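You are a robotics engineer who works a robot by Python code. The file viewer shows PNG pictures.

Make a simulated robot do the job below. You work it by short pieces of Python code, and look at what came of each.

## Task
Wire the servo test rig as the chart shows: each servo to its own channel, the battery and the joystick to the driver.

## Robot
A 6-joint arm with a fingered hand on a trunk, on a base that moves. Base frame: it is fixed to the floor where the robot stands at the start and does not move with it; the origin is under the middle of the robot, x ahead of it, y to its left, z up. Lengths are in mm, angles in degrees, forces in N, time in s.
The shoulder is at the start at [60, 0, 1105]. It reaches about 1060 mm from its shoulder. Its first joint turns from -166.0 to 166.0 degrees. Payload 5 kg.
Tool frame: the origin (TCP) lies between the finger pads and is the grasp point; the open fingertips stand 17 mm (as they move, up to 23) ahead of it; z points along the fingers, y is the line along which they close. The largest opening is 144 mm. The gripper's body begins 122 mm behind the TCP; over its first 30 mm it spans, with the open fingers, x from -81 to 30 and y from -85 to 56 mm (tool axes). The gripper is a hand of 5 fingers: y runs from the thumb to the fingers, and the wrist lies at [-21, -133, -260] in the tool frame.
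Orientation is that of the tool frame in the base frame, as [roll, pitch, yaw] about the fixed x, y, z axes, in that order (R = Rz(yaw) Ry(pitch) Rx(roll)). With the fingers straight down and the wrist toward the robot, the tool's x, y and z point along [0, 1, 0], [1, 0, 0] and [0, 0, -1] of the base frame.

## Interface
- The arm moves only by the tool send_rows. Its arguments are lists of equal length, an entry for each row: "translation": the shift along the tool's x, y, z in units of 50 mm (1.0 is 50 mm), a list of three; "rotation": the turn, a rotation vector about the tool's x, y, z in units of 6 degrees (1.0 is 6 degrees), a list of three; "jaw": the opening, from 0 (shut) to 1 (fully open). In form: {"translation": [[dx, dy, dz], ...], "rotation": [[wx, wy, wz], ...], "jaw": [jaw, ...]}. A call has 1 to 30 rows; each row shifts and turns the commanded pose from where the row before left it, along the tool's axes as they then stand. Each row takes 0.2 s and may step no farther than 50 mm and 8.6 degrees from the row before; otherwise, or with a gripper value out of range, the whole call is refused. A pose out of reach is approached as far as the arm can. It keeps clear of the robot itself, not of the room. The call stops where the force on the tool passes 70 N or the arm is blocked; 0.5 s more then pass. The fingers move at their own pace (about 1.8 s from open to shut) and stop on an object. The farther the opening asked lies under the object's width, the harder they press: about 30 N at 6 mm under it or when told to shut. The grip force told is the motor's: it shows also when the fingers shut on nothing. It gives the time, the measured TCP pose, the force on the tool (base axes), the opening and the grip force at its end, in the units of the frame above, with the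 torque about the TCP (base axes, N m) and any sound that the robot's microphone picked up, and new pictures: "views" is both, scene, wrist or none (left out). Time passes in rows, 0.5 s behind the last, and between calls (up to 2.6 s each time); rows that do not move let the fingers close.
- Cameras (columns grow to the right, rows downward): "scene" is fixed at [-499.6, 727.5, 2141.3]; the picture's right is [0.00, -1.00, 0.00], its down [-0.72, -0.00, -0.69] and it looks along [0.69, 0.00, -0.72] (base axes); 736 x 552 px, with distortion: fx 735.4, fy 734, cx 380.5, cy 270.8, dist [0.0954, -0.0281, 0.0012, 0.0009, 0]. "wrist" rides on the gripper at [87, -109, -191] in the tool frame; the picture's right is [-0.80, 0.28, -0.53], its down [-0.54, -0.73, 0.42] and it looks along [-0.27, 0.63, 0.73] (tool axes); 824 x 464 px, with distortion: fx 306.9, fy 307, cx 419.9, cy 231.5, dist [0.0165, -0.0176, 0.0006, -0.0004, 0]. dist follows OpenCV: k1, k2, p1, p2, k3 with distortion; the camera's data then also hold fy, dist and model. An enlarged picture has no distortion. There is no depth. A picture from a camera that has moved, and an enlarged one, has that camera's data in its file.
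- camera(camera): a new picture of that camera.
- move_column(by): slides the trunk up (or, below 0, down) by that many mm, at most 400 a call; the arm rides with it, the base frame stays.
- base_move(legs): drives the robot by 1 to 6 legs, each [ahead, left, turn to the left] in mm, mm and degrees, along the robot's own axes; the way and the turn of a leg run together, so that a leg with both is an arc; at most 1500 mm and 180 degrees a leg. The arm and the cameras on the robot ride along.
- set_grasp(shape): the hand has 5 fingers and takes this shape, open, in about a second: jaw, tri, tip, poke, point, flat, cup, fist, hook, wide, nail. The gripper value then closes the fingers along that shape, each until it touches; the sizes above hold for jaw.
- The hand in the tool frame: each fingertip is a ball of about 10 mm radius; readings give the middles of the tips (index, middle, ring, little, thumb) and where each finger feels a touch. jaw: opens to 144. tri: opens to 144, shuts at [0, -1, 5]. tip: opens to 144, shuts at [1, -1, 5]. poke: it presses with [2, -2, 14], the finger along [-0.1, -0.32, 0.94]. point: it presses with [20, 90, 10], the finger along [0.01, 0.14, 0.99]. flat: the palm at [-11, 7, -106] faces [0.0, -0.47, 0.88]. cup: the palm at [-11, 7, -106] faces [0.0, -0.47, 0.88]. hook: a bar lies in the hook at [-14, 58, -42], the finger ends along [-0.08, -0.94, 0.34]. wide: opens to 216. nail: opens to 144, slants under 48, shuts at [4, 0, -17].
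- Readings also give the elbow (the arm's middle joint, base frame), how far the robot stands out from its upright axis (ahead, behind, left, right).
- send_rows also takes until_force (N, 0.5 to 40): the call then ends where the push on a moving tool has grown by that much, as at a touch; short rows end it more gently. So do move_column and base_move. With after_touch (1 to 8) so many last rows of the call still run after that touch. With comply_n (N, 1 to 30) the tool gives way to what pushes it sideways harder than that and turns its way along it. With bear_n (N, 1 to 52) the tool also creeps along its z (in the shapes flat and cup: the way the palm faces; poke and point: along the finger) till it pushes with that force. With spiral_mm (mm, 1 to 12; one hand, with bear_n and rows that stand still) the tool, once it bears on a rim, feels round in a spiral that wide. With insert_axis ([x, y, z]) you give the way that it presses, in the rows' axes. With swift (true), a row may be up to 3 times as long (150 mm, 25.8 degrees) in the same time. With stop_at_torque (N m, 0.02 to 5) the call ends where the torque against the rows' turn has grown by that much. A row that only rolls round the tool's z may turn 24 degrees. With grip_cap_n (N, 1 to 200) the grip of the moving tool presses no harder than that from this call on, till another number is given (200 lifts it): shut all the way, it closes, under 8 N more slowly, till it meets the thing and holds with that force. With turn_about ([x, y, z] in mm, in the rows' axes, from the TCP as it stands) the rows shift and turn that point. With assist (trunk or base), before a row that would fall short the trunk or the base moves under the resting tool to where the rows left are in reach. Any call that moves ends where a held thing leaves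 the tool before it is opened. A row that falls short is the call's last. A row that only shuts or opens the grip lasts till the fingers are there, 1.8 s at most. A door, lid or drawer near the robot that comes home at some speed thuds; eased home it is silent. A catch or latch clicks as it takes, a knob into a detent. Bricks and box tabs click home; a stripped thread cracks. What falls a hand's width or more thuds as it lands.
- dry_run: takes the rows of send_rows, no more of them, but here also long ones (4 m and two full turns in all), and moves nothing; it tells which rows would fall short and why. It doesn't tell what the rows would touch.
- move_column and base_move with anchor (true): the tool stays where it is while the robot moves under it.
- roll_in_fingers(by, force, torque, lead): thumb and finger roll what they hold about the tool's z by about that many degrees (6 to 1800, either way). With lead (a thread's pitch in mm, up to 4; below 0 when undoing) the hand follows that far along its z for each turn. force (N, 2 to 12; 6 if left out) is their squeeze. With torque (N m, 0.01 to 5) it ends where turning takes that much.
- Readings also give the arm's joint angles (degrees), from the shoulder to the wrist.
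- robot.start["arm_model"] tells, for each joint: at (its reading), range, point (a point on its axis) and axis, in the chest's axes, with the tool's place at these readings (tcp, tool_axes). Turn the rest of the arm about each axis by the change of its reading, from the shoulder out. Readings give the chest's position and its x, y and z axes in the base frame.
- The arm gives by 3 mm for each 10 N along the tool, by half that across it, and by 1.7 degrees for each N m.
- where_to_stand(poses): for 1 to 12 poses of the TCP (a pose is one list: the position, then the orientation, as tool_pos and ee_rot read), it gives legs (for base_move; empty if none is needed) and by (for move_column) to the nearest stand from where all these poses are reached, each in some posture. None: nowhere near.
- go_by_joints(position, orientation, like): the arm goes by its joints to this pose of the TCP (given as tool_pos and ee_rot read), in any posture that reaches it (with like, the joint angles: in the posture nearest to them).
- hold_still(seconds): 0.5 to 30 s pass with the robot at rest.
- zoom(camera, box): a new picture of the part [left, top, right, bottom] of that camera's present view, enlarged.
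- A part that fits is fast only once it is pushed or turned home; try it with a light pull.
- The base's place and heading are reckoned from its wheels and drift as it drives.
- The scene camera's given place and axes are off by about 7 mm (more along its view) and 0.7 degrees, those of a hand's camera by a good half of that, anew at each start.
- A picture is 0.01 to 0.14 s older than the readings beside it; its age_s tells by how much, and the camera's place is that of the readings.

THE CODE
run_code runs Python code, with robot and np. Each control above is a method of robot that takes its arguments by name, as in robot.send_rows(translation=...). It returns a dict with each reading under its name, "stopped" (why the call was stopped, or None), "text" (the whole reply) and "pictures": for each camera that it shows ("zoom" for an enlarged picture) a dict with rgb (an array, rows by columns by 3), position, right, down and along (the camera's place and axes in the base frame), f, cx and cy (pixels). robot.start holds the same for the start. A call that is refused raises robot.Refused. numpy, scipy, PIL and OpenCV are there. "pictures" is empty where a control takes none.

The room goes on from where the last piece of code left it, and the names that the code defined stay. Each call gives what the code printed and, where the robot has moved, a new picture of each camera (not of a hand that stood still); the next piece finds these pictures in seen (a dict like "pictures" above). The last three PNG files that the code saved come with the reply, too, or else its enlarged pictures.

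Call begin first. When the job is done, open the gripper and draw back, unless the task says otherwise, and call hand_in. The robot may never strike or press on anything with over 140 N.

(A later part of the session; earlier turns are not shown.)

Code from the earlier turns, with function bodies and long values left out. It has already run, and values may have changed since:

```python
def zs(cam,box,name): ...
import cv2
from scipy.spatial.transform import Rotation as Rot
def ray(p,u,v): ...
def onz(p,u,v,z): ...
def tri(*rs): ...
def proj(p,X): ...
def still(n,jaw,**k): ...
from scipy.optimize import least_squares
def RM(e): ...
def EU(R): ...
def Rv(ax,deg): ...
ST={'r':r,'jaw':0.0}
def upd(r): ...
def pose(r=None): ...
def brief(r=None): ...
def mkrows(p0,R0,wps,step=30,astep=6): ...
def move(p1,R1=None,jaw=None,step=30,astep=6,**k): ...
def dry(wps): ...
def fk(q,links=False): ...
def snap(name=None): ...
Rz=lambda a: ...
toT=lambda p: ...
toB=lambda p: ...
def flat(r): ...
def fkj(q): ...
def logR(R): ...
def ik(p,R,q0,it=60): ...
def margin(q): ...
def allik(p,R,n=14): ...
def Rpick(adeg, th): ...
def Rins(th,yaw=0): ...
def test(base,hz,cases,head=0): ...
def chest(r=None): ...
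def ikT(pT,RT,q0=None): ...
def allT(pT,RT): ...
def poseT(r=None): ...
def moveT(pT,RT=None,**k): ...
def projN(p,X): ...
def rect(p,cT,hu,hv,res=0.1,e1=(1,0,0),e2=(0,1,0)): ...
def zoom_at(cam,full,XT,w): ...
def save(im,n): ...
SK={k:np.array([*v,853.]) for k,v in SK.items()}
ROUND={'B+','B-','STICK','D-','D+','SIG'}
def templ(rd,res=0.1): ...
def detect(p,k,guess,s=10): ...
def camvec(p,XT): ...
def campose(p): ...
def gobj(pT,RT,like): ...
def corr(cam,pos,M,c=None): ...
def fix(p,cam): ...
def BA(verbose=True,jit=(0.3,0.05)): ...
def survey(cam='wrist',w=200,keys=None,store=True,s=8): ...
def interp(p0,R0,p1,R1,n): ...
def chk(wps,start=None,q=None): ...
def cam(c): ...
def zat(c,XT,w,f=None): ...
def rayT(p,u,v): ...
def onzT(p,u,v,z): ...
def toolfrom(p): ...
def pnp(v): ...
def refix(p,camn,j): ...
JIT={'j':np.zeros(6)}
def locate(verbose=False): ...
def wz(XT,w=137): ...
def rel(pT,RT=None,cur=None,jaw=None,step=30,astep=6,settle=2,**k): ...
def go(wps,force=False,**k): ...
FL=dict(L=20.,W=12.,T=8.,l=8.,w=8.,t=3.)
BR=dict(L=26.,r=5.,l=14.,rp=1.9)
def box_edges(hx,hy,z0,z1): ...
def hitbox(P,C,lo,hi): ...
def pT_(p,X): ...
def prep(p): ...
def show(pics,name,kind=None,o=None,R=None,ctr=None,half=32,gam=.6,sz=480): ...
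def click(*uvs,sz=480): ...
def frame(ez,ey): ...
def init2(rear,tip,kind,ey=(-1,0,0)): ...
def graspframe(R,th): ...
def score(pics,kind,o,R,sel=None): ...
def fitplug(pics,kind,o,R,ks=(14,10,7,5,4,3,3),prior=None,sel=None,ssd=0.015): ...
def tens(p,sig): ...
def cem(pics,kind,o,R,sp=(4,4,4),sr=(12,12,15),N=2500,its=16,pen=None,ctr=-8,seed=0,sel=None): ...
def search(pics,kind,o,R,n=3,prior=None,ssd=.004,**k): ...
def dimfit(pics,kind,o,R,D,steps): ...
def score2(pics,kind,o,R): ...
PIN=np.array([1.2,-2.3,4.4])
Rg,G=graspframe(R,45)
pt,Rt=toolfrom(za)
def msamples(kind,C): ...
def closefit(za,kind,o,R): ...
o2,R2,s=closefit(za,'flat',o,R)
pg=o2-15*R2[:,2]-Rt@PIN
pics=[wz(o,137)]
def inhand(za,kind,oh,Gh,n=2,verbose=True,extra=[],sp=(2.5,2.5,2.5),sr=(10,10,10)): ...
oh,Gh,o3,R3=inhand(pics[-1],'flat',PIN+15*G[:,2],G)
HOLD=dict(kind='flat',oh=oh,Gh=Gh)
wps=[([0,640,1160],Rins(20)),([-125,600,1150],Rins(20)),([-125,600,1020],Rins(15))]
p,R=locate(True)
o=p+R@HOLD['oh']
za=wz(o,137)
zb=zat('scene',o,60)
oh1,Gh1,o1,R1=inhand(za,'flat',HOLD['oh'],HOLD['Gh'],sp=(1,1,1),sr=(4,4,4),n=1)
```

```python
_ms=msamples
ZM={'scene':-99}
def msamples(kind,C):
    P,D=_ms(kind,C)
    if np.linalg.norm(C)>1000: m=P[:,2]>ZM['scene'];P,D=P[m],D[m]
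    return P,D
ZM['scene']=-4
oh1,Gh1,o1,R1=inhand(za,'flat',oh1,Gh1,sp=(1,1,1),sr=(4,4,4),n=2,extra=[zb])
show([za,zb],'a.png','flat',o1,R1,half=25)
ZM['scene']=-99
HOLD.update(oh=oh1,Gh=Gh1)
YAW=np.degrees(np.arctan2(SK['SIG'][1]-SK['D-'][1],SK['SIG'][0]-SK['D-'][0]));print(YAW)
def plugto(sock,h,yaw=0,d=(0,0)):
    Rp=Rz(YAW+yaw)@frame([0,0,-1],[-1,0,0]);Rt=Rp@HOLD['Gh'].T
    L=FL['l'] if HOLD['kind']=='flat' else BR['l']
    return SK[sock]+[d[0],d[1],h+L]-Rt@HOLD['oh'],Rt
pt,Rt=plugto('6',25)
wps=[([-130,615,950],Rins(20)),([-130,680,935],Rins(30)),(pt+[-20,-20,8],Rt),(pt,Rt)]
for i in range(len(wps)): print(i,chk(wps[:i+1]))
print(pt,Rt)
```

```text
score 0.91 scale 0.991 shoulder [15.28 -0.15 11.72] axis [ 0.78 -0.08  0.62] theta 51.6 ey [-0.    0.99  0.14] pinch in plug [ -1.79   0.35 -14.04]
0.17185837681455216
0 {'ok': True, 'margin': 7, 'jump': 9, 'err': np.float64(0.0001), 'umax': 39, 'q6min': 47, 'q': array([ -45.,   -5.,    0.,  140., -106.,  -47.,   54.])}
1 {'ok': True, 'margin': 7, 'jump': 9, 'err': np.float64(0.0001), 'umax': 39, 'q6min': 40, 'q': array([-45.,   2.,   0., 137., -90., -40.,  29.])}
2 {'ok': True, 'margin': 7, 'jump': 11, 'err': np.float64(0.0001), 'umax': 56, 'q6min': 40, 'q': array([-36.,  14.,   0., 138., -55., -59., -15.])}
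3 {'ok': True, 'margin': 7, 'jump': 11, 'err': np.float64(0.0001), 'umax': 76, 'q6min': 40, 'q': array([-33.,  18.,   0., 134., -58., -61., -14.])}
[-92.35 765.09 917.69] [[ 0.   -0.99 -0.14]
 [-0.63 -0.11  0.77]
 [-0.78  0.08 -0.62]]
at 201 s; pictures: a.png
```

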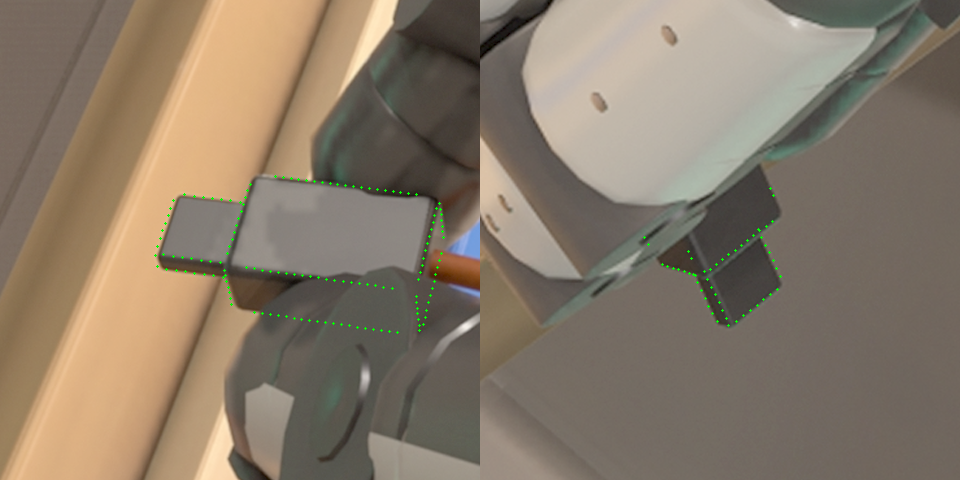

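```python
ST['cur']=(p,R)
go(wps,step=10,astep=3,settle=0,until_force=4);upd(still(3,0));brief();print(ST['r'].get('touch'))
p,R=locate(True)
o=p+R@HOLD['oh'];za=wz(o+[0,0,-12],137)
oh1,Gh1,o1,R1=inhand(za,'flat',HOLD['oh'],HOLD['Gh'],sp=(1,1,1),sr=(4,4,4),n=1)
print('tip-socket',o1+8*R1[:,2]-SK['6'],R1)
show([za],'a.png','flat',o1,R1,ctr=o1+[0,0,-12],half=40)
save(zat('scene',[-110,730,850],130)['rgb'],'b.png')
```

```text
t 213.1 pos [532.2, 555.6, 916.5] rot [172.4, 51.5, -140.5] F [-0.4, 0.1, 0.1] w 8.4 g 22.2 q [-33.1, 17.7, 0.0, 134.6, -57.8, -61.1, -14.4] stop None
[[2.8, 6.9, 5.5], None, None, None, [0.9, -4.7, 3.6]]
locate 0 [-90.91 763.9  917.14] reading [-91.53 763.91 916.5 ]
score 0.81 scale 1.002 shoulder [14.63 -2.07 11.74] axis [ 0.82 -0.21  0.53] theta 56.9 ey [0.14 0.98 0.17] pinch in plug [ -0.96   0.08 -14.97]
tip-socket [ 5.15 -1.11 25.52] [[ 0.04 -0.99  0.14]
 [-1.   -0.06 -0.07]
 [ 0.08 -0.14 -0.99]]
at 213 s; pictures: scene, wrist, a.png, b.png
```

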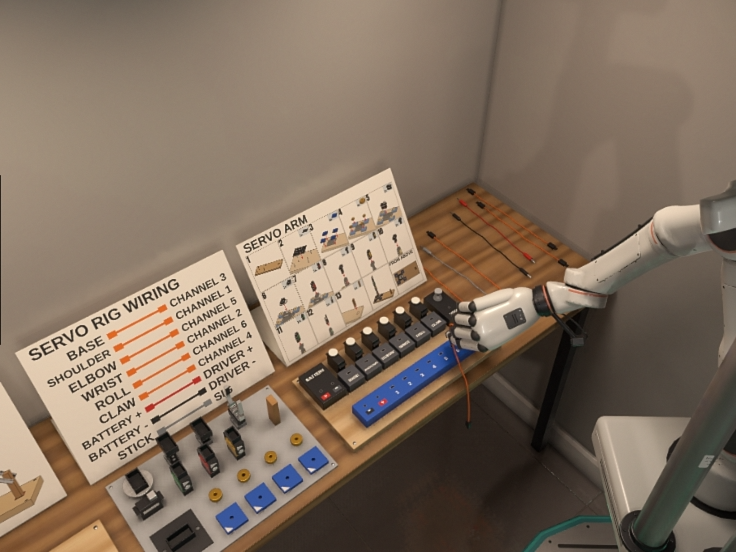

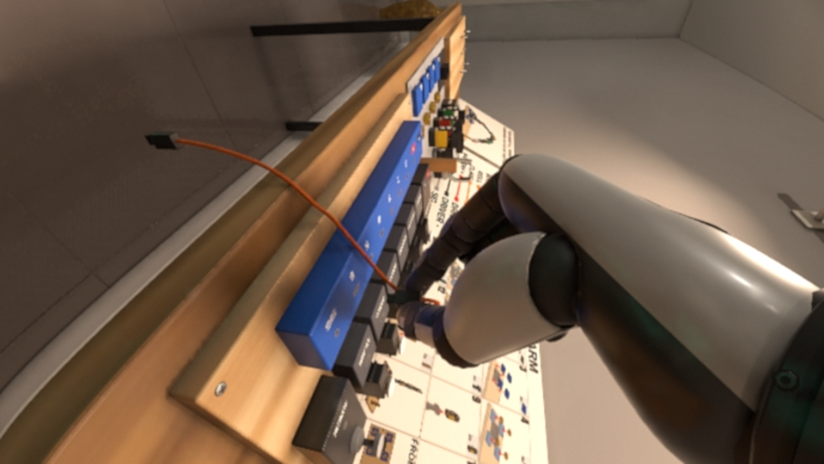

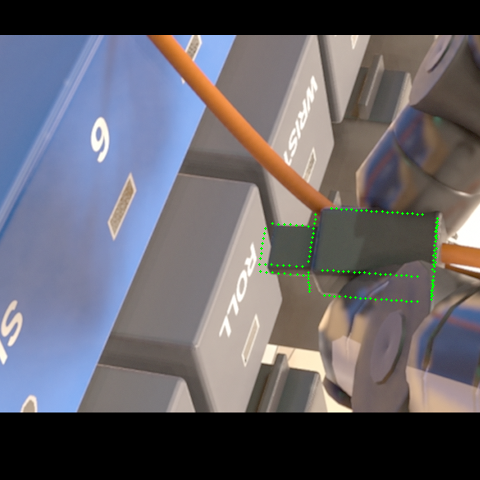

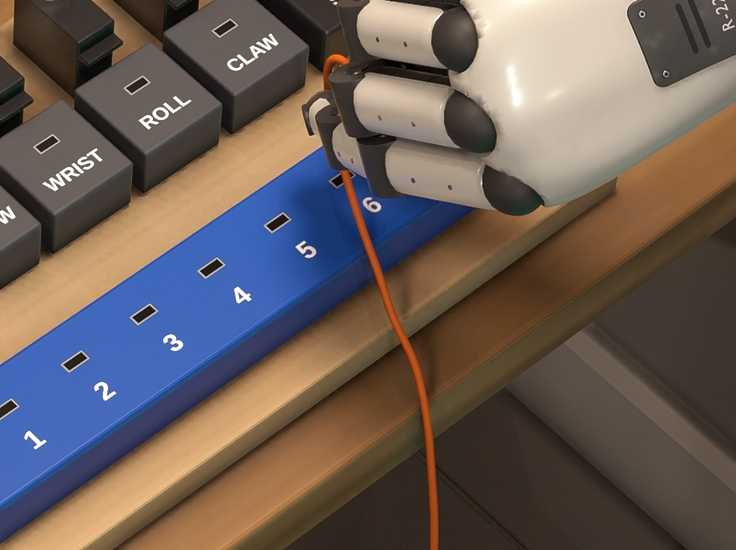

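```python
r=upd(still(2,0,grip_cap_n=30));print(r['width'],r['gripper_force'],r.get('touch'))
def templs(rd,res=0.1):
    xs=np.arange(-7,7+1e-6,res);ys=np.arange(-4.5,4.5+1e-6,res);X,Y=np.meshgrid(xs,ys);out_=[]
    if rd: rr=np.hypot(X,Y);inn=rr<2.4;out=rr<3.2
    else: inn=(abs(X)<4.6)&(abs(Y)<2.0);out=(abs(X)<5.4)&(abs(Y)<2.8)
    for bg,iv in((.35,0),(0,0),(0,.6)):
        t=np.full(X.shape,bg,np.float32);t[out]=1;t[inn]=iv;out_.append(cv2.GaussianBlur(t,(0,0),3))
    return out_
TMS={True:templs(True),False:templs(False)}
def detect(p,k,guess,s=10):
    im=rect(p,guess,7+s,4.5+s,0.1).astype(np.float32);best=(-1,None)
    chans=[(im[...,0],t) for t in TMS[k in ROUND]]
    if SK[k][1]<800: chans.append((im[...,0]-im[...,2],TMS[k in ROUND][2]))
    for ch,t in chans:
        _,m,_,xy=cv2.minMaxLoc(cv2.matchTemplate(np.ascontiguousarray(ch),t,cv2.TM_CCOEFF_NORMED))
        if m>best[0]: best=(m,xy)
    m,(x,y)=best
    return np.array(guess)+[x*.1-s,s-y*.1,0],m
za=wz(o+[0,0,-25],200)
save(rect(za,[-110,800,865.5],90,70,0.2),'a.png')
for k in ['4','5','6','SIG','ROLL','WRIST','ELBOW','CLAW']: X,m=detect(za,k,SK[k],8);print(k,X-SK[k],round(m,2))
locate(True);print(JIT)
```

```text
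7.6 29.4 [[1.7, 7.2, 4.6], None, None, None, [0.3, -4.3, 4.7]]
4 [ 1.2 -1.8  0. ] 0.44
5 [ 1.1 -1.3  0. ] 0.62
6 [ 1.  -1.2  0. ] 0.95
SIG [ 1.  -1.2  0. ] 0.95
ROLL [ 1.2 -1.3  0. ] 0.88
WRIST [ 0.8 -1.7  0. ] 0.57
ELBOW [ 1.9 -1.8  0. ] 0.8
CLAW [-7.3 -3.4  0. ] 0.14
locate 15 [-91.06 764.88 917.96] reading [-91.6  763.97 916.5 ]
{'j': array([0.07, 0.55, 1.12, 0.07, 0.09, 0.08]), 'n': 15}
at 214 s; pictures: scene, wrist, a.png
```

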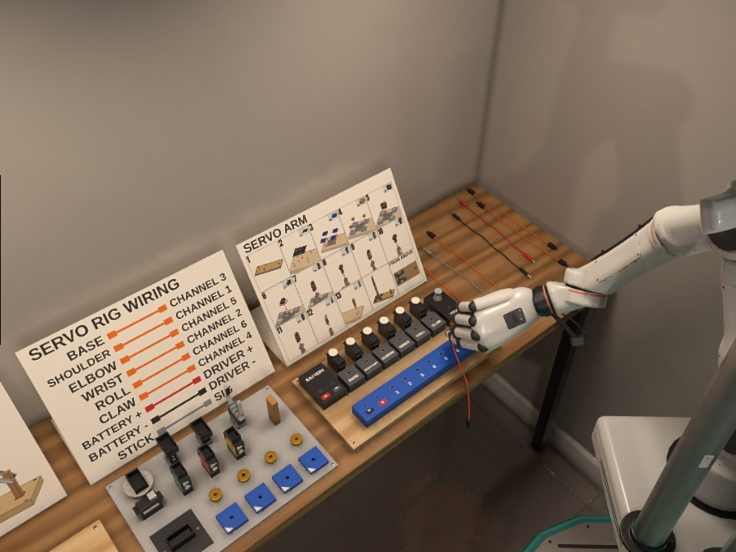

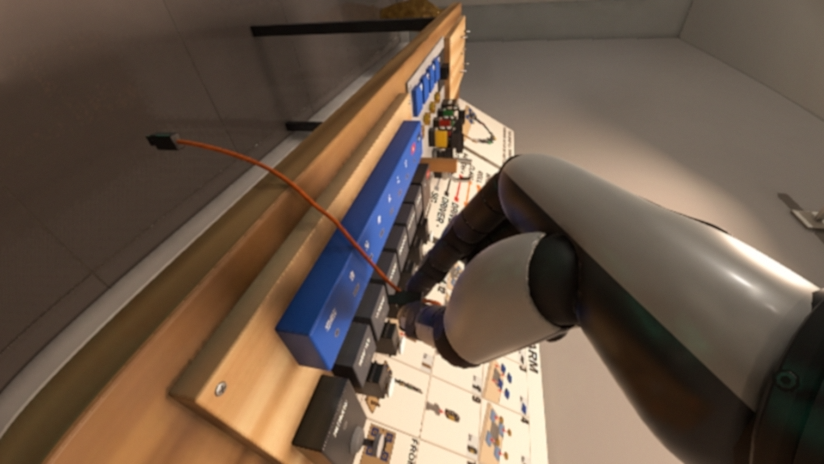

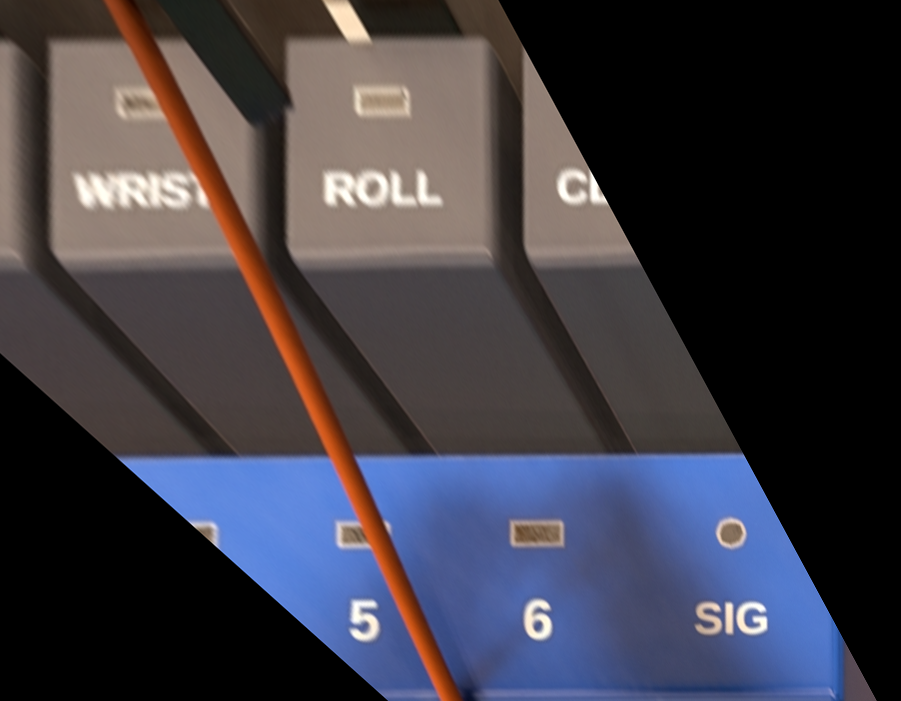

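```python
def measure(sock,name=None,verbose=True,n=1):
    p,R=locate()
    o=p+R@HOLD['oh'];za=wz(o+[0,0,-6],137)
    oh,Gh,o1,R1=inhand(za,HOLD['kind'],HOLD['oh'],HOLD['Gh'],sp=(1,1,1),sr=(4,4,4),n=n,verbose=verbose)
    HOLD.update(oh=oh,Gh=Gh)
    L=FL['l'] if HOLD['kind']=='flat' else BR['l']
    print('  n',JIT['n'],'tip-socket',o1+L*R1[:,2]-SK[sock],'axis',R1[:,2],'twist %.1f'%np.degrees(np.arctan2(-R1[1,1],-R1[0,1])))
    if name: show([za],name,HOLD['kind'],o1,R1,ctr=o1+[0,0,-4],half=32)
    return o1,R1
measure('6')
for h in (16,8):
    go([plugto('6',h)],step=5,astep=2,settle=2);measure('6','a.png' if h==16 else 'b.png')
brief()
```

```text
score 0.81 scale 0.999 shoulder [13.03 -1.57 12.81] axis [ 0.82 -0.2   0.53] theta 57.2 ey [0.12 0.98 0.18] pinch in plug [  0.34  -0.04 -14.84]
  n 15 tip-socket [ 3.7   1.5  26.37] axis [ 0.13 -0.08 -0.99] twist 2.3
score 0.88 scale 1.001 shoulder [13.57 -2.13 11.81] axis [ 0.83 -0.21  0.51] theta 58.4 ey [0.2  0.98 0.08] pinch in plug [ -0.94  -0.01 -15.25]
  n 0 tip-socket [ 0.52 -1.26 14.89] axis [ 0.02 -0.02 -1.  ] twist 7.8
score 0.80 scale 1.001 shoulder [13.38 -2.01 12.07] axis [ 0.83 -0.2   0.52] theta 57.9 ey [0.19 0.98 0.08] pinch in plug [ -0.27   0.02 -14.87]
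  n 0 tip-socket [-1.65 -0.18  7.79] axis [-0.02  0.01 -1.  ] twist -0.4
t 218.3 pos [530.7, 555.5, 899.8] rot [156.7, 56.0, -162.3] F [0.3, -0.1, 0.9] w 7.5 g 30.1 q [-34.4, 24.7, 0.0, 140.7, -30.9, -76.3, -26.2] stop None
at 218 s; pictures: scene, wrist, a.png, b.png
```

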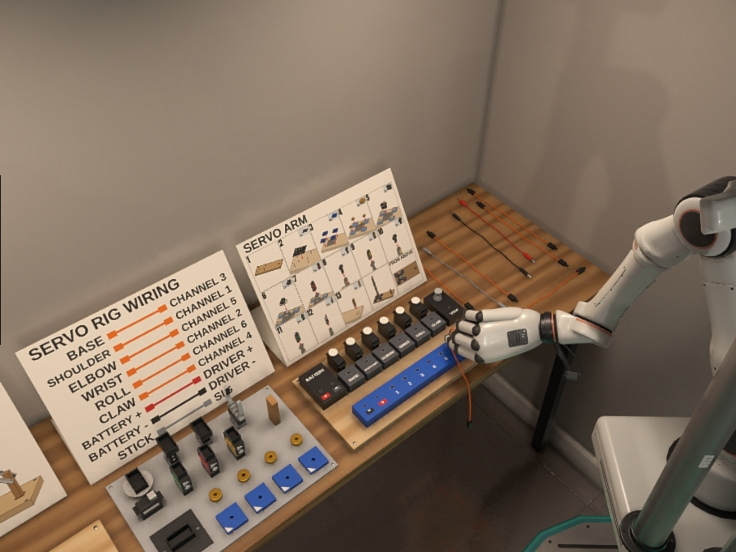

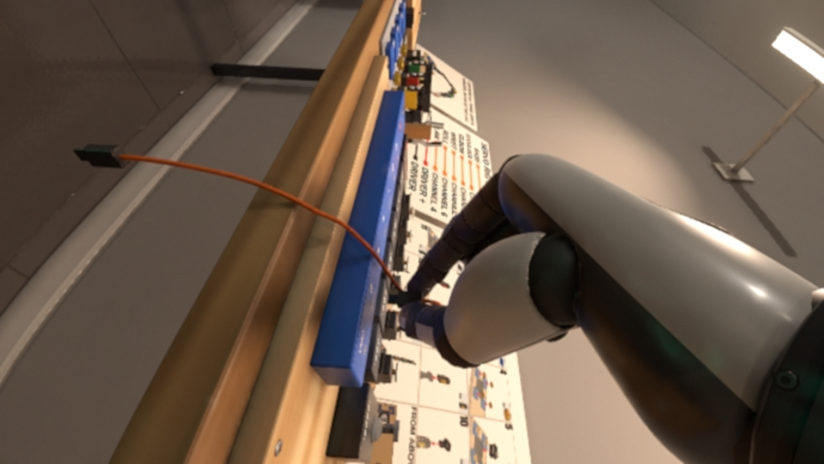

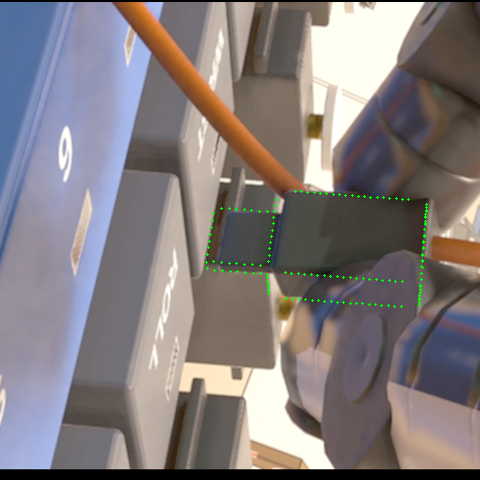

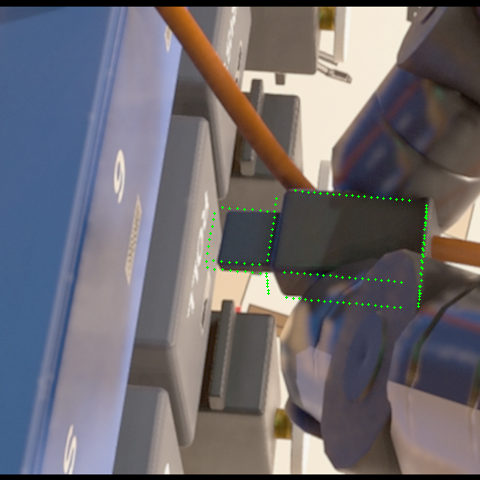

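```python
def handcrop(p,ctr=(11,0,12),half=22,sz=440,gam=.55):
    pt,Rt=toolfrom(p);X=pt+Rt@np.array(ctr,float)
    c=pT_(p,X)[0];sc_=p['f']/np.linalg.norm(toT(p['position'])-X);k=sz/2/(half*sc_)
    M=np.array([[k,0,sz/2-k*c[0]],[0,k,sz/2-k*c[1]]])
    im=cv2.warpAffine(p['rgb'],M,(sz,sz),flags=cv2.INTER_CUBIC);im=(255*(im/255.)**gam).astype(np.uint8)
    for t in range(20,sz,40):
        for s in range(20,sz,40): cv2.circle(im,(t,s),1,(255,255,0),-1)
    return im
p,R=ST['cur'];za=wz(p+R@[11,0,12],137)
save(np.hstack([handcrop(pics[1]),handcrop(pics[-1]),handcrop(za)]),'a.png')
```

```text
at 218 s; pictures: a.png
```

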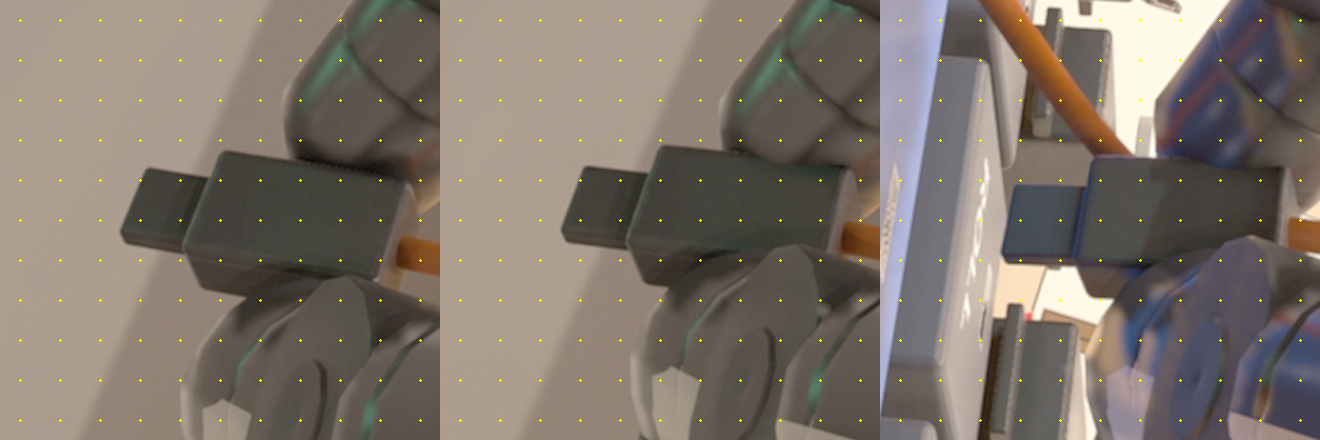

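```python
def clickfit(p,corr_,ctr=(11,0,12),half=22,sz=440,G0=None):
    pt,Rt=toolfrom(p);X=pt+Rt@np.array(ctr,float)
    c=pT_(p,X)[0];sc_=p['f']/np.linalg.norm(toT(p['position'])-X);k=sz/2/(half*sc_)
    P=np.array([a for a,b in corr_],float);q=(np.array([b for a,b in corr_],float)%sz-sz/2)/k+c
    def res(x):
        Gh=G@Rot.from_rotvec(x[3:]).as_matrix();e=(pT_(p,pt+(x[:3]+P@Gh.T)@Rt.T)-q).ravel()/sc_/.15
        return np.r_[e,(Gh.T@(np.array([1.2,.8,4.5])-x[:3]))[1]/.5]
    s=least_squares(res,np.r_[12,0,13,0,0,0.]);x=s.x;Gh=G@Rot.from_rotvec(x[3:]).as_matrix()
    sd=np.sqrt(np.diag(np.linalg.inv(s.jac.T@s.jac)))
    print('shoulder',x[:3],'axis',Gh[:,2],'theta %.1f'%np.degrees(np.arctan2(Gh[0,2],Gh[2,2])),'ey',Gh[:,1],'tip',x[:3]+8*Gh[:,2],'rms %.2f'%np.sqrt(np.mean(s.fun**2)),'sd',sd[:3],np.degrees(sd[3:]))
    return x[:3],Gh
M3=[(3.75,5.7,-.2),(3.75,-5.7,-.2),(3.75,5.7,-19.2),(-3.75,-5.7,-.2),(1.25,3.7,7.9),(1.25,-3.7,7.9),(-1.25,-3.7,7.9)]
clickfit(pics[1],list(zip(M3,[(222,151),(183,248),(405,181),(200,289),(147,168),(121,232),(126,245)])))
clickfit(pics[-1],list(zip(M3,[(663,145),(627,240),(847,167),(644,284),(584,166),(561,231),(567,243)])))
ohc,Ghc=clickfit(za,list(zip(M3,[(1095,157),(1078,262),(1286,168),(1093,297),(1016,185),(1004,255),(1009,264)])))
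FL.update(L=19.5,W=11.9,T=8.,l=8.1,w=7.8,t=2.9)
def _ms(kind,C):
    P=[];D=[]
    if kind=='flat':
        f=FL
        for E,skip in((box_edges(f['T']/2-.25,f['W']/2-.25,-f['L']+.25,-.25),False),(box_edges(f['t']/2-.2,f['w']/2-.2,0,f['l']-.2),True)):
            for a,b,n1,n2 in E:
                if skip and n2[2]<0: continue
                if n1@(C-a)<0 and n2@(C-a)<0: continue
                L=np.linalg.norm(b-a)
                for t in np.linspace(.12,.88,max(2,int(L/(.6 if skip else 1.0)))): P.append(a+(b-a)*t);D.append((b-a)/L)
        P=np.array(P);D=np.array(D)
        m=hitbox(P,C,np.array([-3.6,-5.5,-19.0]),np.array([3.6,5.5,-.4]))|hitbox(P,C,np.array([-1.1,-3.5,0]),np.array([1.1,3.5,7.6]))
        if ZM.get('held'): m|=((P[:,1]<-4)&(P[:,2]<-7))|((P[:,2]<-18.9)&(P[:,0]<3.7))|((P[:,0]<-3)&(P[:,2]<-2))
        return P[~m],D[~m]
    f=BR;h=np.array([C[0],C[1],0]);h/=np.linalg.norm(h);s=np.array([-h[1],h[0],0]);ez=np.array([0,0,1.])
    for r,z0,z1 in((f['r'],-f['L']+1,-1),(f['rp'],.5,f['l']-1.2)):
        for sg in(-1,1):
            for z in np.arange(z0,z1,1.): P.append(sg*r*s+z*ez);D.append(ez)
    for r,z,nz in((f['r']-.2,0,1),(f['rp']-.4,f['l']-.3,1)):
        for a in np.arange(0,6.28,.7/r):
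            n=np.cos(a)*h+np.sin(a)*s
            if np.cos(a)>0 or nz*(C[2]-z)>0: P.append(r*n+z*ez);D.append(np.cross(ez,n))
    P=np.array(P);D=np.array(D)
    m=hitbox(P,C,np.array([-3.4,-3.4,-f['L']+.4]),np.array([3.4,3.4,-.4]))
    if ZM.get('held'): m|=(P[:,1]<0)&(P[:,2]<-10)
    return P[~m],D[~m]
ZM['held']=True
for pp in (pics[1],pics[-1],za):
    oh1,Gh1,o1,R1=inhand(pp,'flat',np.array([12,0,13.]),G,sp=(1.5,1.5,1.5),sr=(6,6,6),n=2)
show([za],'a.png','flat',o1,R1,half=22)
```

```text
shoulder [10.99  0.95 14.76] axis [0.72 0.01 0.69] theta 46.4 ey [-0.02  1.    0.01] tip [16.78  1.   20.28] rms 0.39 sd [0.28 0.39 0.74] [0.54 0.81 1.16]
shoulder [11.76  0.51 12.9 ] axis [ 0.72 -0.04  0.69] theta 46.3 ey [-0.01  1.    0.07] tip [17.53  0.16 18.42] rms 0.67 sd [0.26 0.36 0.68] [0.57 0.82 1.15]
shoulder [11.14 -0.65 13.06] axis [ 0.75 -0.16  0.64] theta 49.4 ey [0.16 0.99 0.05] tip [17.14 -1.93 18.19] rms 1.04 sd [0.29 0.39 0.76] [0.61 0.99 1.28]
score 0.94 scale 1.004 shoulder [11.29  0.73 14.16] axis [0.73 0.   0.68] theta 47.1 ey [ 0.08  0.99 -0.1 ] pinch in plug [ -0.08   0.31 -14.16]
score 0.93 scale 1.000 shoulder [11.96  0.46 12.7 ] axis [ 0.73 -0.05  0.68] theta 47.0 ey [0.02 1.   0.05] pinch in plug [ -1.6   -0.09 -13.66]
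score 0.98 scale 0.995 shoulder [11.72 -1.05 12.48] axis [ 0.76 -0.17  0.63] theta 50.6 ey [0.2  0.98 0.03] pinch in plug [ -0.71  -0.41 -13.54]
at 218 s; pictures: a.png
```

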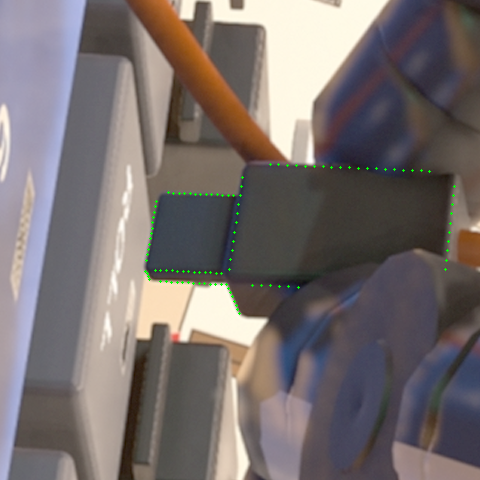

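```python
HOLD.update(oh=oh1,Gh=Gh1)
go([plugto('6',14)],step=5,astep=2,settle=2);measure('6')
go([plugto('6',4)],step=5,astep=2,settle=2);o1,R1=measure('6','a.png')
```

```text
score 0.98 scale 0.994 shoulder [11.81 -1.15 12.17] axis [ 0.76 -0.17  0.63] theta 50.6 ey [0.18 0.98 0.04] pinch in plug [ -0.6   -0.46 -13.52]
  n 15 tip-socket [ 0.95 -0.36 15.15] axis [-0.    0.01 -1.  ] twist -1.5
score 0.98 scale 0.994 shoulder [11.7  -0.95 12.63] axis [ 0.77 -0.17  0.62] theta 51.3 ey [0.18 0.98 0.05] pinch in plug [ -1.04  -0.44 -13.76]
  n 13 tip-socket [-0.42  0.87  4.87] axis [-0.   -0.01 -1.  ] twist -0.1
at 221 s; pictures: scene, wrist, a.png
```

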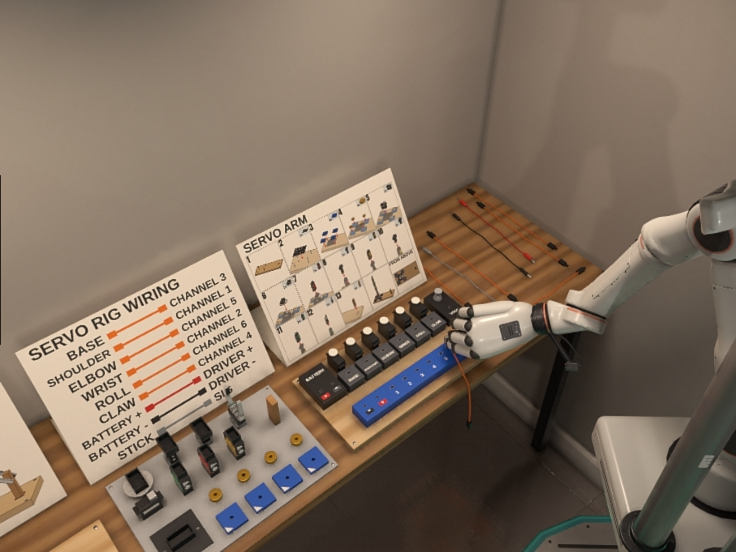

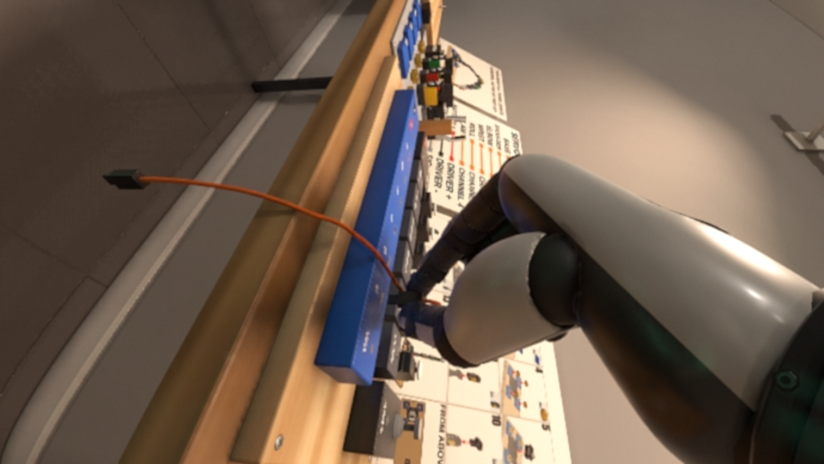

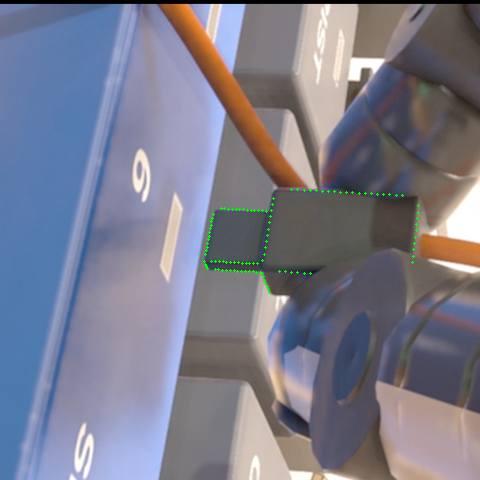

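```python
p,R=ST['cur']
rel(p+[0.3,-0.6,-2.5],R,step=2,settle=1)
p,R=ST['cur']
r=rel(p+[0,0,-11],R,step=1,settle=0,until_force=3);print(r['text'][:900])
o1,R1=measure('6','a.png')
```

```text
STOP stopped in row 6: the force on the tool changed by as much as was asked; the commanded pose now lies on the row's line, as far along as the tool got
time_s: 223.6
tool_pos: [531.0, 554.0, 888.0]
ee_rot: [164.8, 49.4, -157.0]
contact_force: [-0.4, 1.0, 0.1]
moment: [0.03, -0.05, 0.03]
width: 7.5
gripper_force: 29.7
shape: tip
fingertips: [[2.0, 12.5, 5.9], [-12.3, -2.6, -83.3], [-36.3, -6.8, -93.0], [-53.6, -7.7, -100.4], [-2.8, -12.6, 2.8]]
touch: [[1.2, 6.9, 5.4], -, -, -, [0.5, -4.7, 4.0]]
joint angles: [-36.1, 21.7, 0.0, 138.9, -38.0, -63.5, -21.4]
elbow: [329.2, 211.4, 1419.9]
joints allow a turn about the tool's z of: [70.0, -90.0]
trunk travel left (down, up): [-514.0, 76.0]
robot x, y, heading: [129.6, 111.9, 0.1]
stands out: [424.0, 319.0, 469.0, 319.0]
chest position: [134.1, 114.2, 1104.4]
chest axes: [[1.0, -0.0016, -0.0005], [0.0016, 1.0, -0.0013], [0.0005, 0.0013, 1.0]]
stopped in row 6: the force on the tool changed by as much as was asked; the commanded pose now lies on the row's line, as far along as the tool got
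score 0.98 scale 1.001 shoulder [10.32 -0.22 13.39] axis [ 0.67 -0.1   0.73] theta 42.7 ey [0.1  0.99 0.04] pinch in plug [ -1.07  -0.02 -12.87]
  n 11 tip-socket [-0.94  2.69 -1.2 ] axis [-0.06  0.14 -0.99] twist -2.9
at 224 s; pictures: scene, wrist, a.png
```

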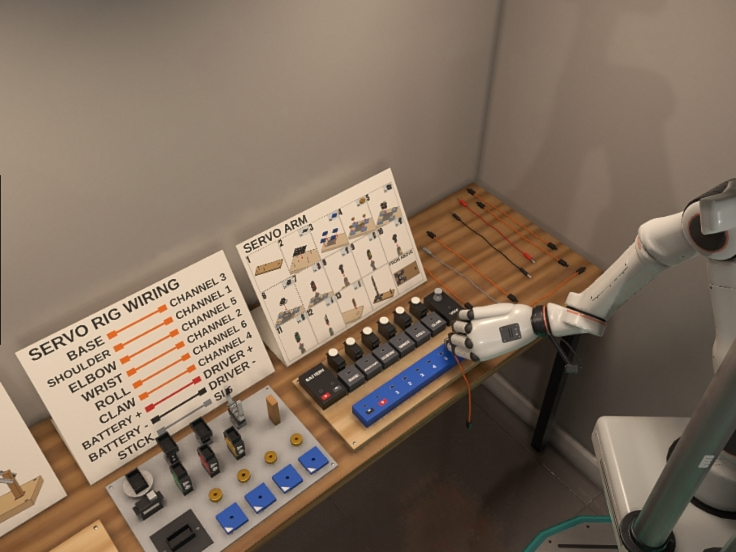

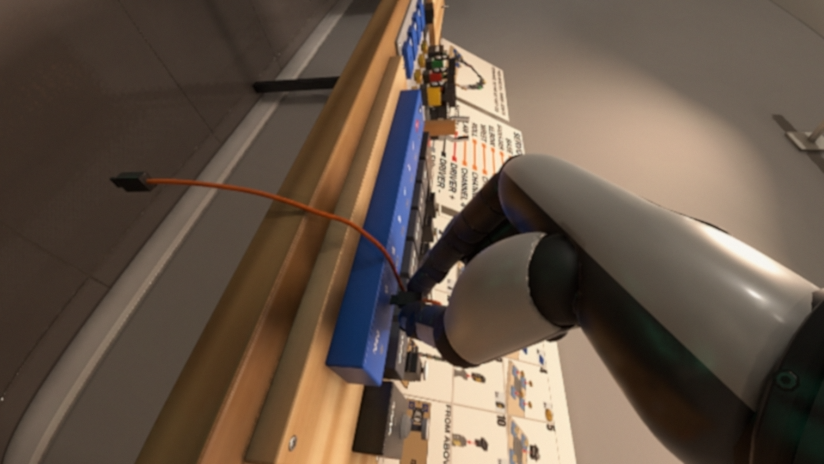

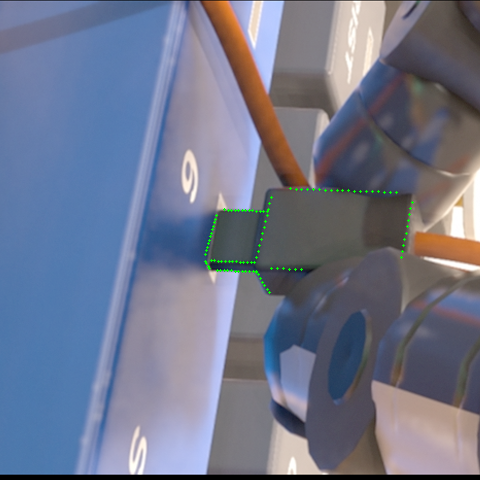

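```python
za=wz(SK['6'],137)
im=rect(za,SK['6']+[10,0,0],42,20,0.1);im=(255*(im/255.)**.7).astype(np.uint8).copy()
def rp(du,dv): return (int((du-10+42)/.1),int((20-dv)/.1))
for k in ('6','SIG'):
    d=SK[k]-SK['6'];cv2.drawMarker(im,rp(d[0],d[1]),(0,255,0),cv2.MARKER_CROSS,14)
cv2.rectangle(im,rp(-4.6,2),rp(4.6,-2),(0,255,0),1)
save(im,'a.png');show([za],'b.png',ctr=SK['6']+[0,0,3],half=12,sz=600)
print(toT(za['position'])-SK['6'])
```

```text
[ 103.68 -221.41   59.08]
at 224 s; pictures: a.png, b.png
```

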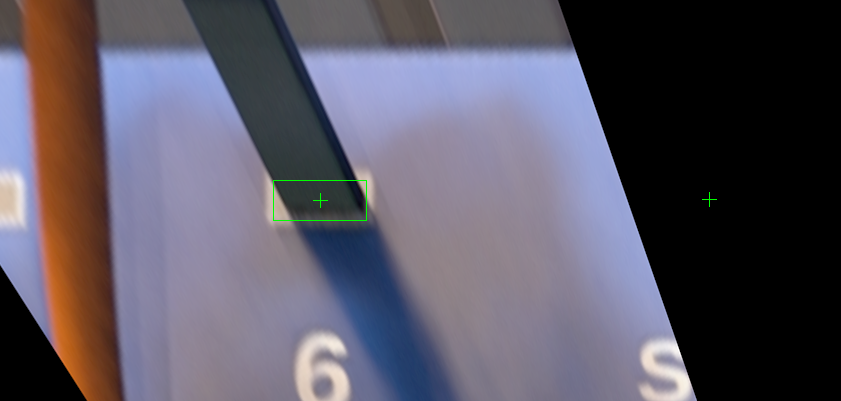

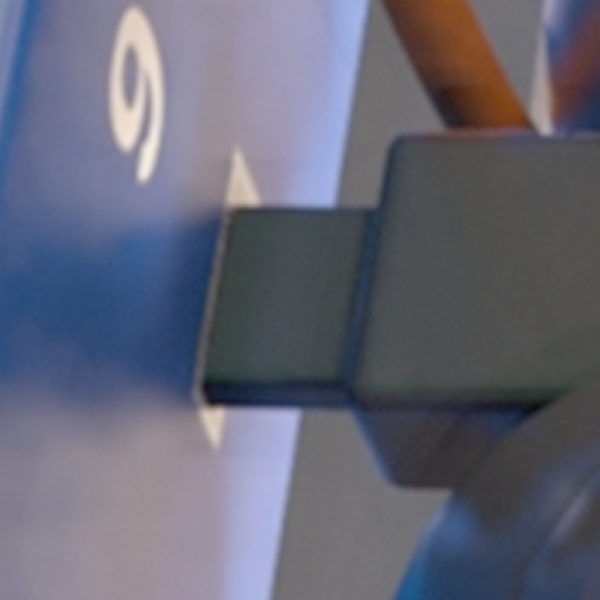

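```python
p,R=ST['cur'];z0=p[2]
r=rel(p+[-0.4,0,-8],R,step=0.7,settle=0,until_force=10);print({k:r.get(k) for k in ('contact_force','touch','width','gripper_force','sound')});print([l for l in r['text'].split('\n') if 'sound' in l or 'click' in l or 'hear' in l])
p,R=locate(True);print(p[2]-z0)
za=wz(SK['6'],137);show([za],'b.png',ctr=SK['6']+[0,0,8],half=22,sz=600)
```

```text
{'contact_force': [-1.5, 1.9, 10.7], 'touch': [[0.0, 7.1, 5.3], None, None, None, [-1.9, -3.5, 3.6]], 'width': 7.6, 'gripper_force': 29.9, 'sound': None}
[]
locate 10 [-92.78 762.44 884.03] reading [-92.62 762.73 883.5 ]
-4.5386948624422985
at 226 s; pictures: scene, wrist, b.png
```

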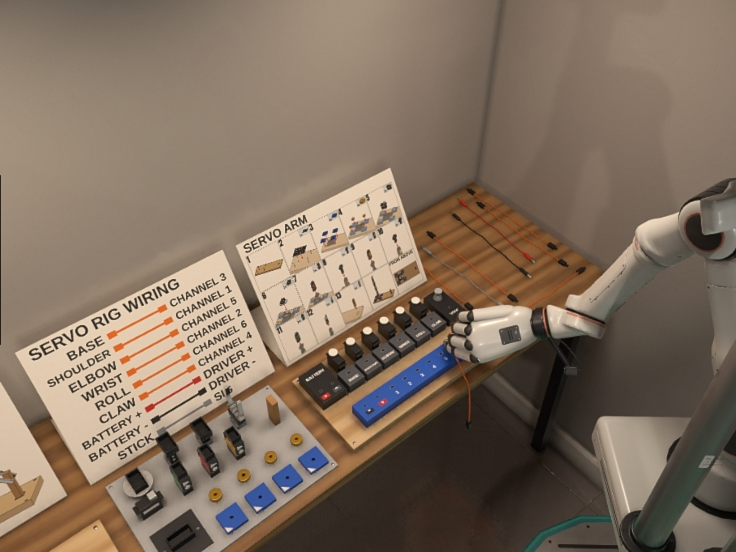

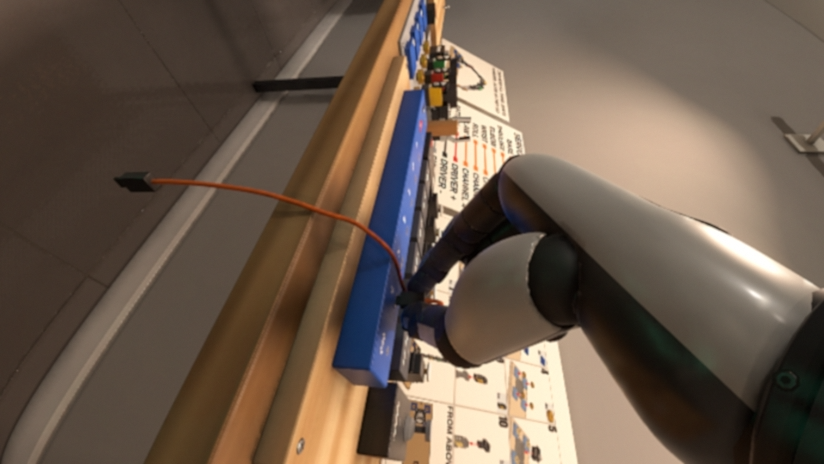

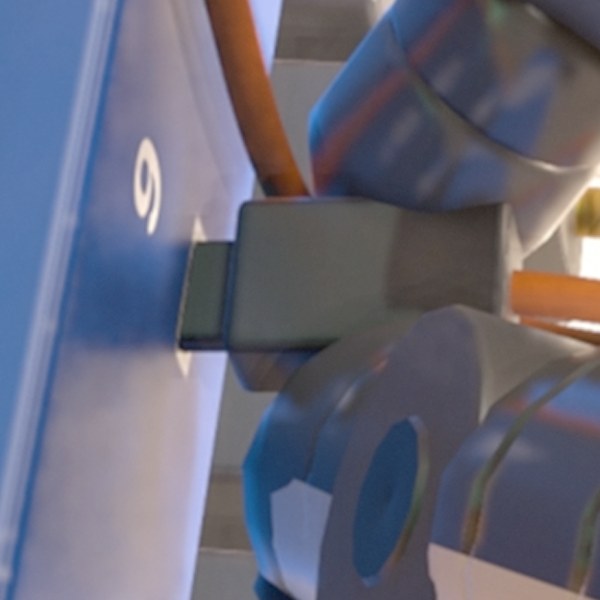

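```python
def rep(r): print({k:r.get(k) for k in ('contact_force','touch','width','gripper_force')},[l for l in r['text'].split('\n') if 'sound' in l or 'click' in l or 'hear' in l],r['stopped'])
p,R=ST['cur'];z0=p[2]
r=rel(p+[0,0,-3],R,step=0.6,settle=0,until_force=8);rep(r)
p,R=locate(True);print(p[2]-z0)
za=wz(SK['6'],137);show([za],'a.png',ctr=SK['6']+[0,0,8],half=22,sz=600)
```

```text
{'contact_force': [-0.5, 1.6, 9.0], 'touch': [[-0.6, 7.2, 5.4], None, None, None, [-1.8, -4.2, 4.2]], 'width': 7.5, 'gripper_force': 30.7} ['heard: snap'] None
locate 8 [-93.08 762.22 880.62] reading [-93.55 762.07 879.7 ]
-3.417817392767006
at 228 s; pictures: scene, wrist, a.png
```

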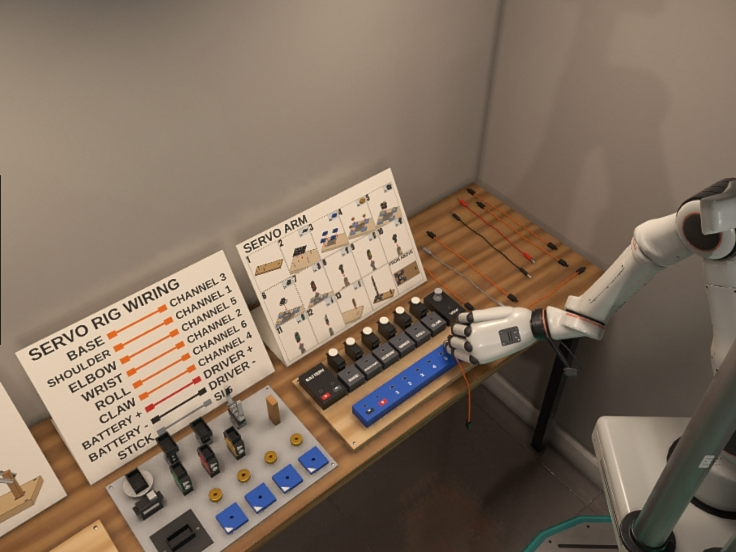

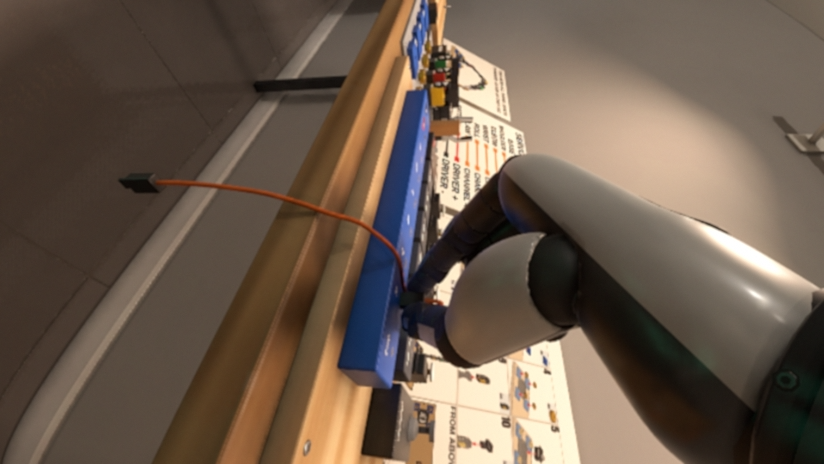

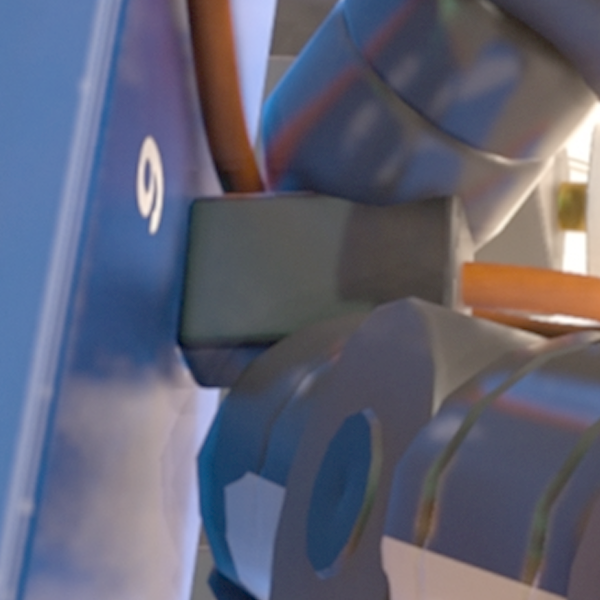

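```python
p,R=ST['cur']
r=rel(p+[0,0,3.2],R,step=0.8,settle=3);rep(r);print(r.get('mean force'))
za=wz(SK['6'],137);show([za],'a.png',ctr=SK['6']+[0,0,8],half=22,sz=400)
r=rel(p+[0,0,2.2],R,step=1,settle=0)
ST['jaw']=0.13;r=upd(still(4,0.13));rep(r)
p,R=ST['cur']
rel(p+[0,-18,14],R,step=4,settle=0,until_force=3);rep(ST['r'])
go([(p+[20,-70,70],Rins(35)),([0,690,1000],Rins(25))],step=12,astep=3,until_force=4)
save(zat('scene',[-100,730,850],130)['rgb'],'b.png')
```

```text
{'contact_force': [0.2, 1.4, 3.1], 'touch': [[-0.1, 7.7, 4.9], None, None, None, [-1.4, -5.0, 4.3]], 'width': 7.0, 'gripper_force': 30.2} [] None
[0.29, 2.05, 3.12]
{'contact_force': [0.6, 0.6, 3.8], 'touch': [None, None, None, None, [3.8, -25.0, 17.8]], 'width': 21.3, 'gripper_force': 0.0} [] None
{'contact_force': [-1.1, 0.1, 0.1], 'touch': None, 'width': 20.4, 'gripper_force': 0.0} [] None
at 242 s; pictures: scene, wrist, a.png, b.png
```

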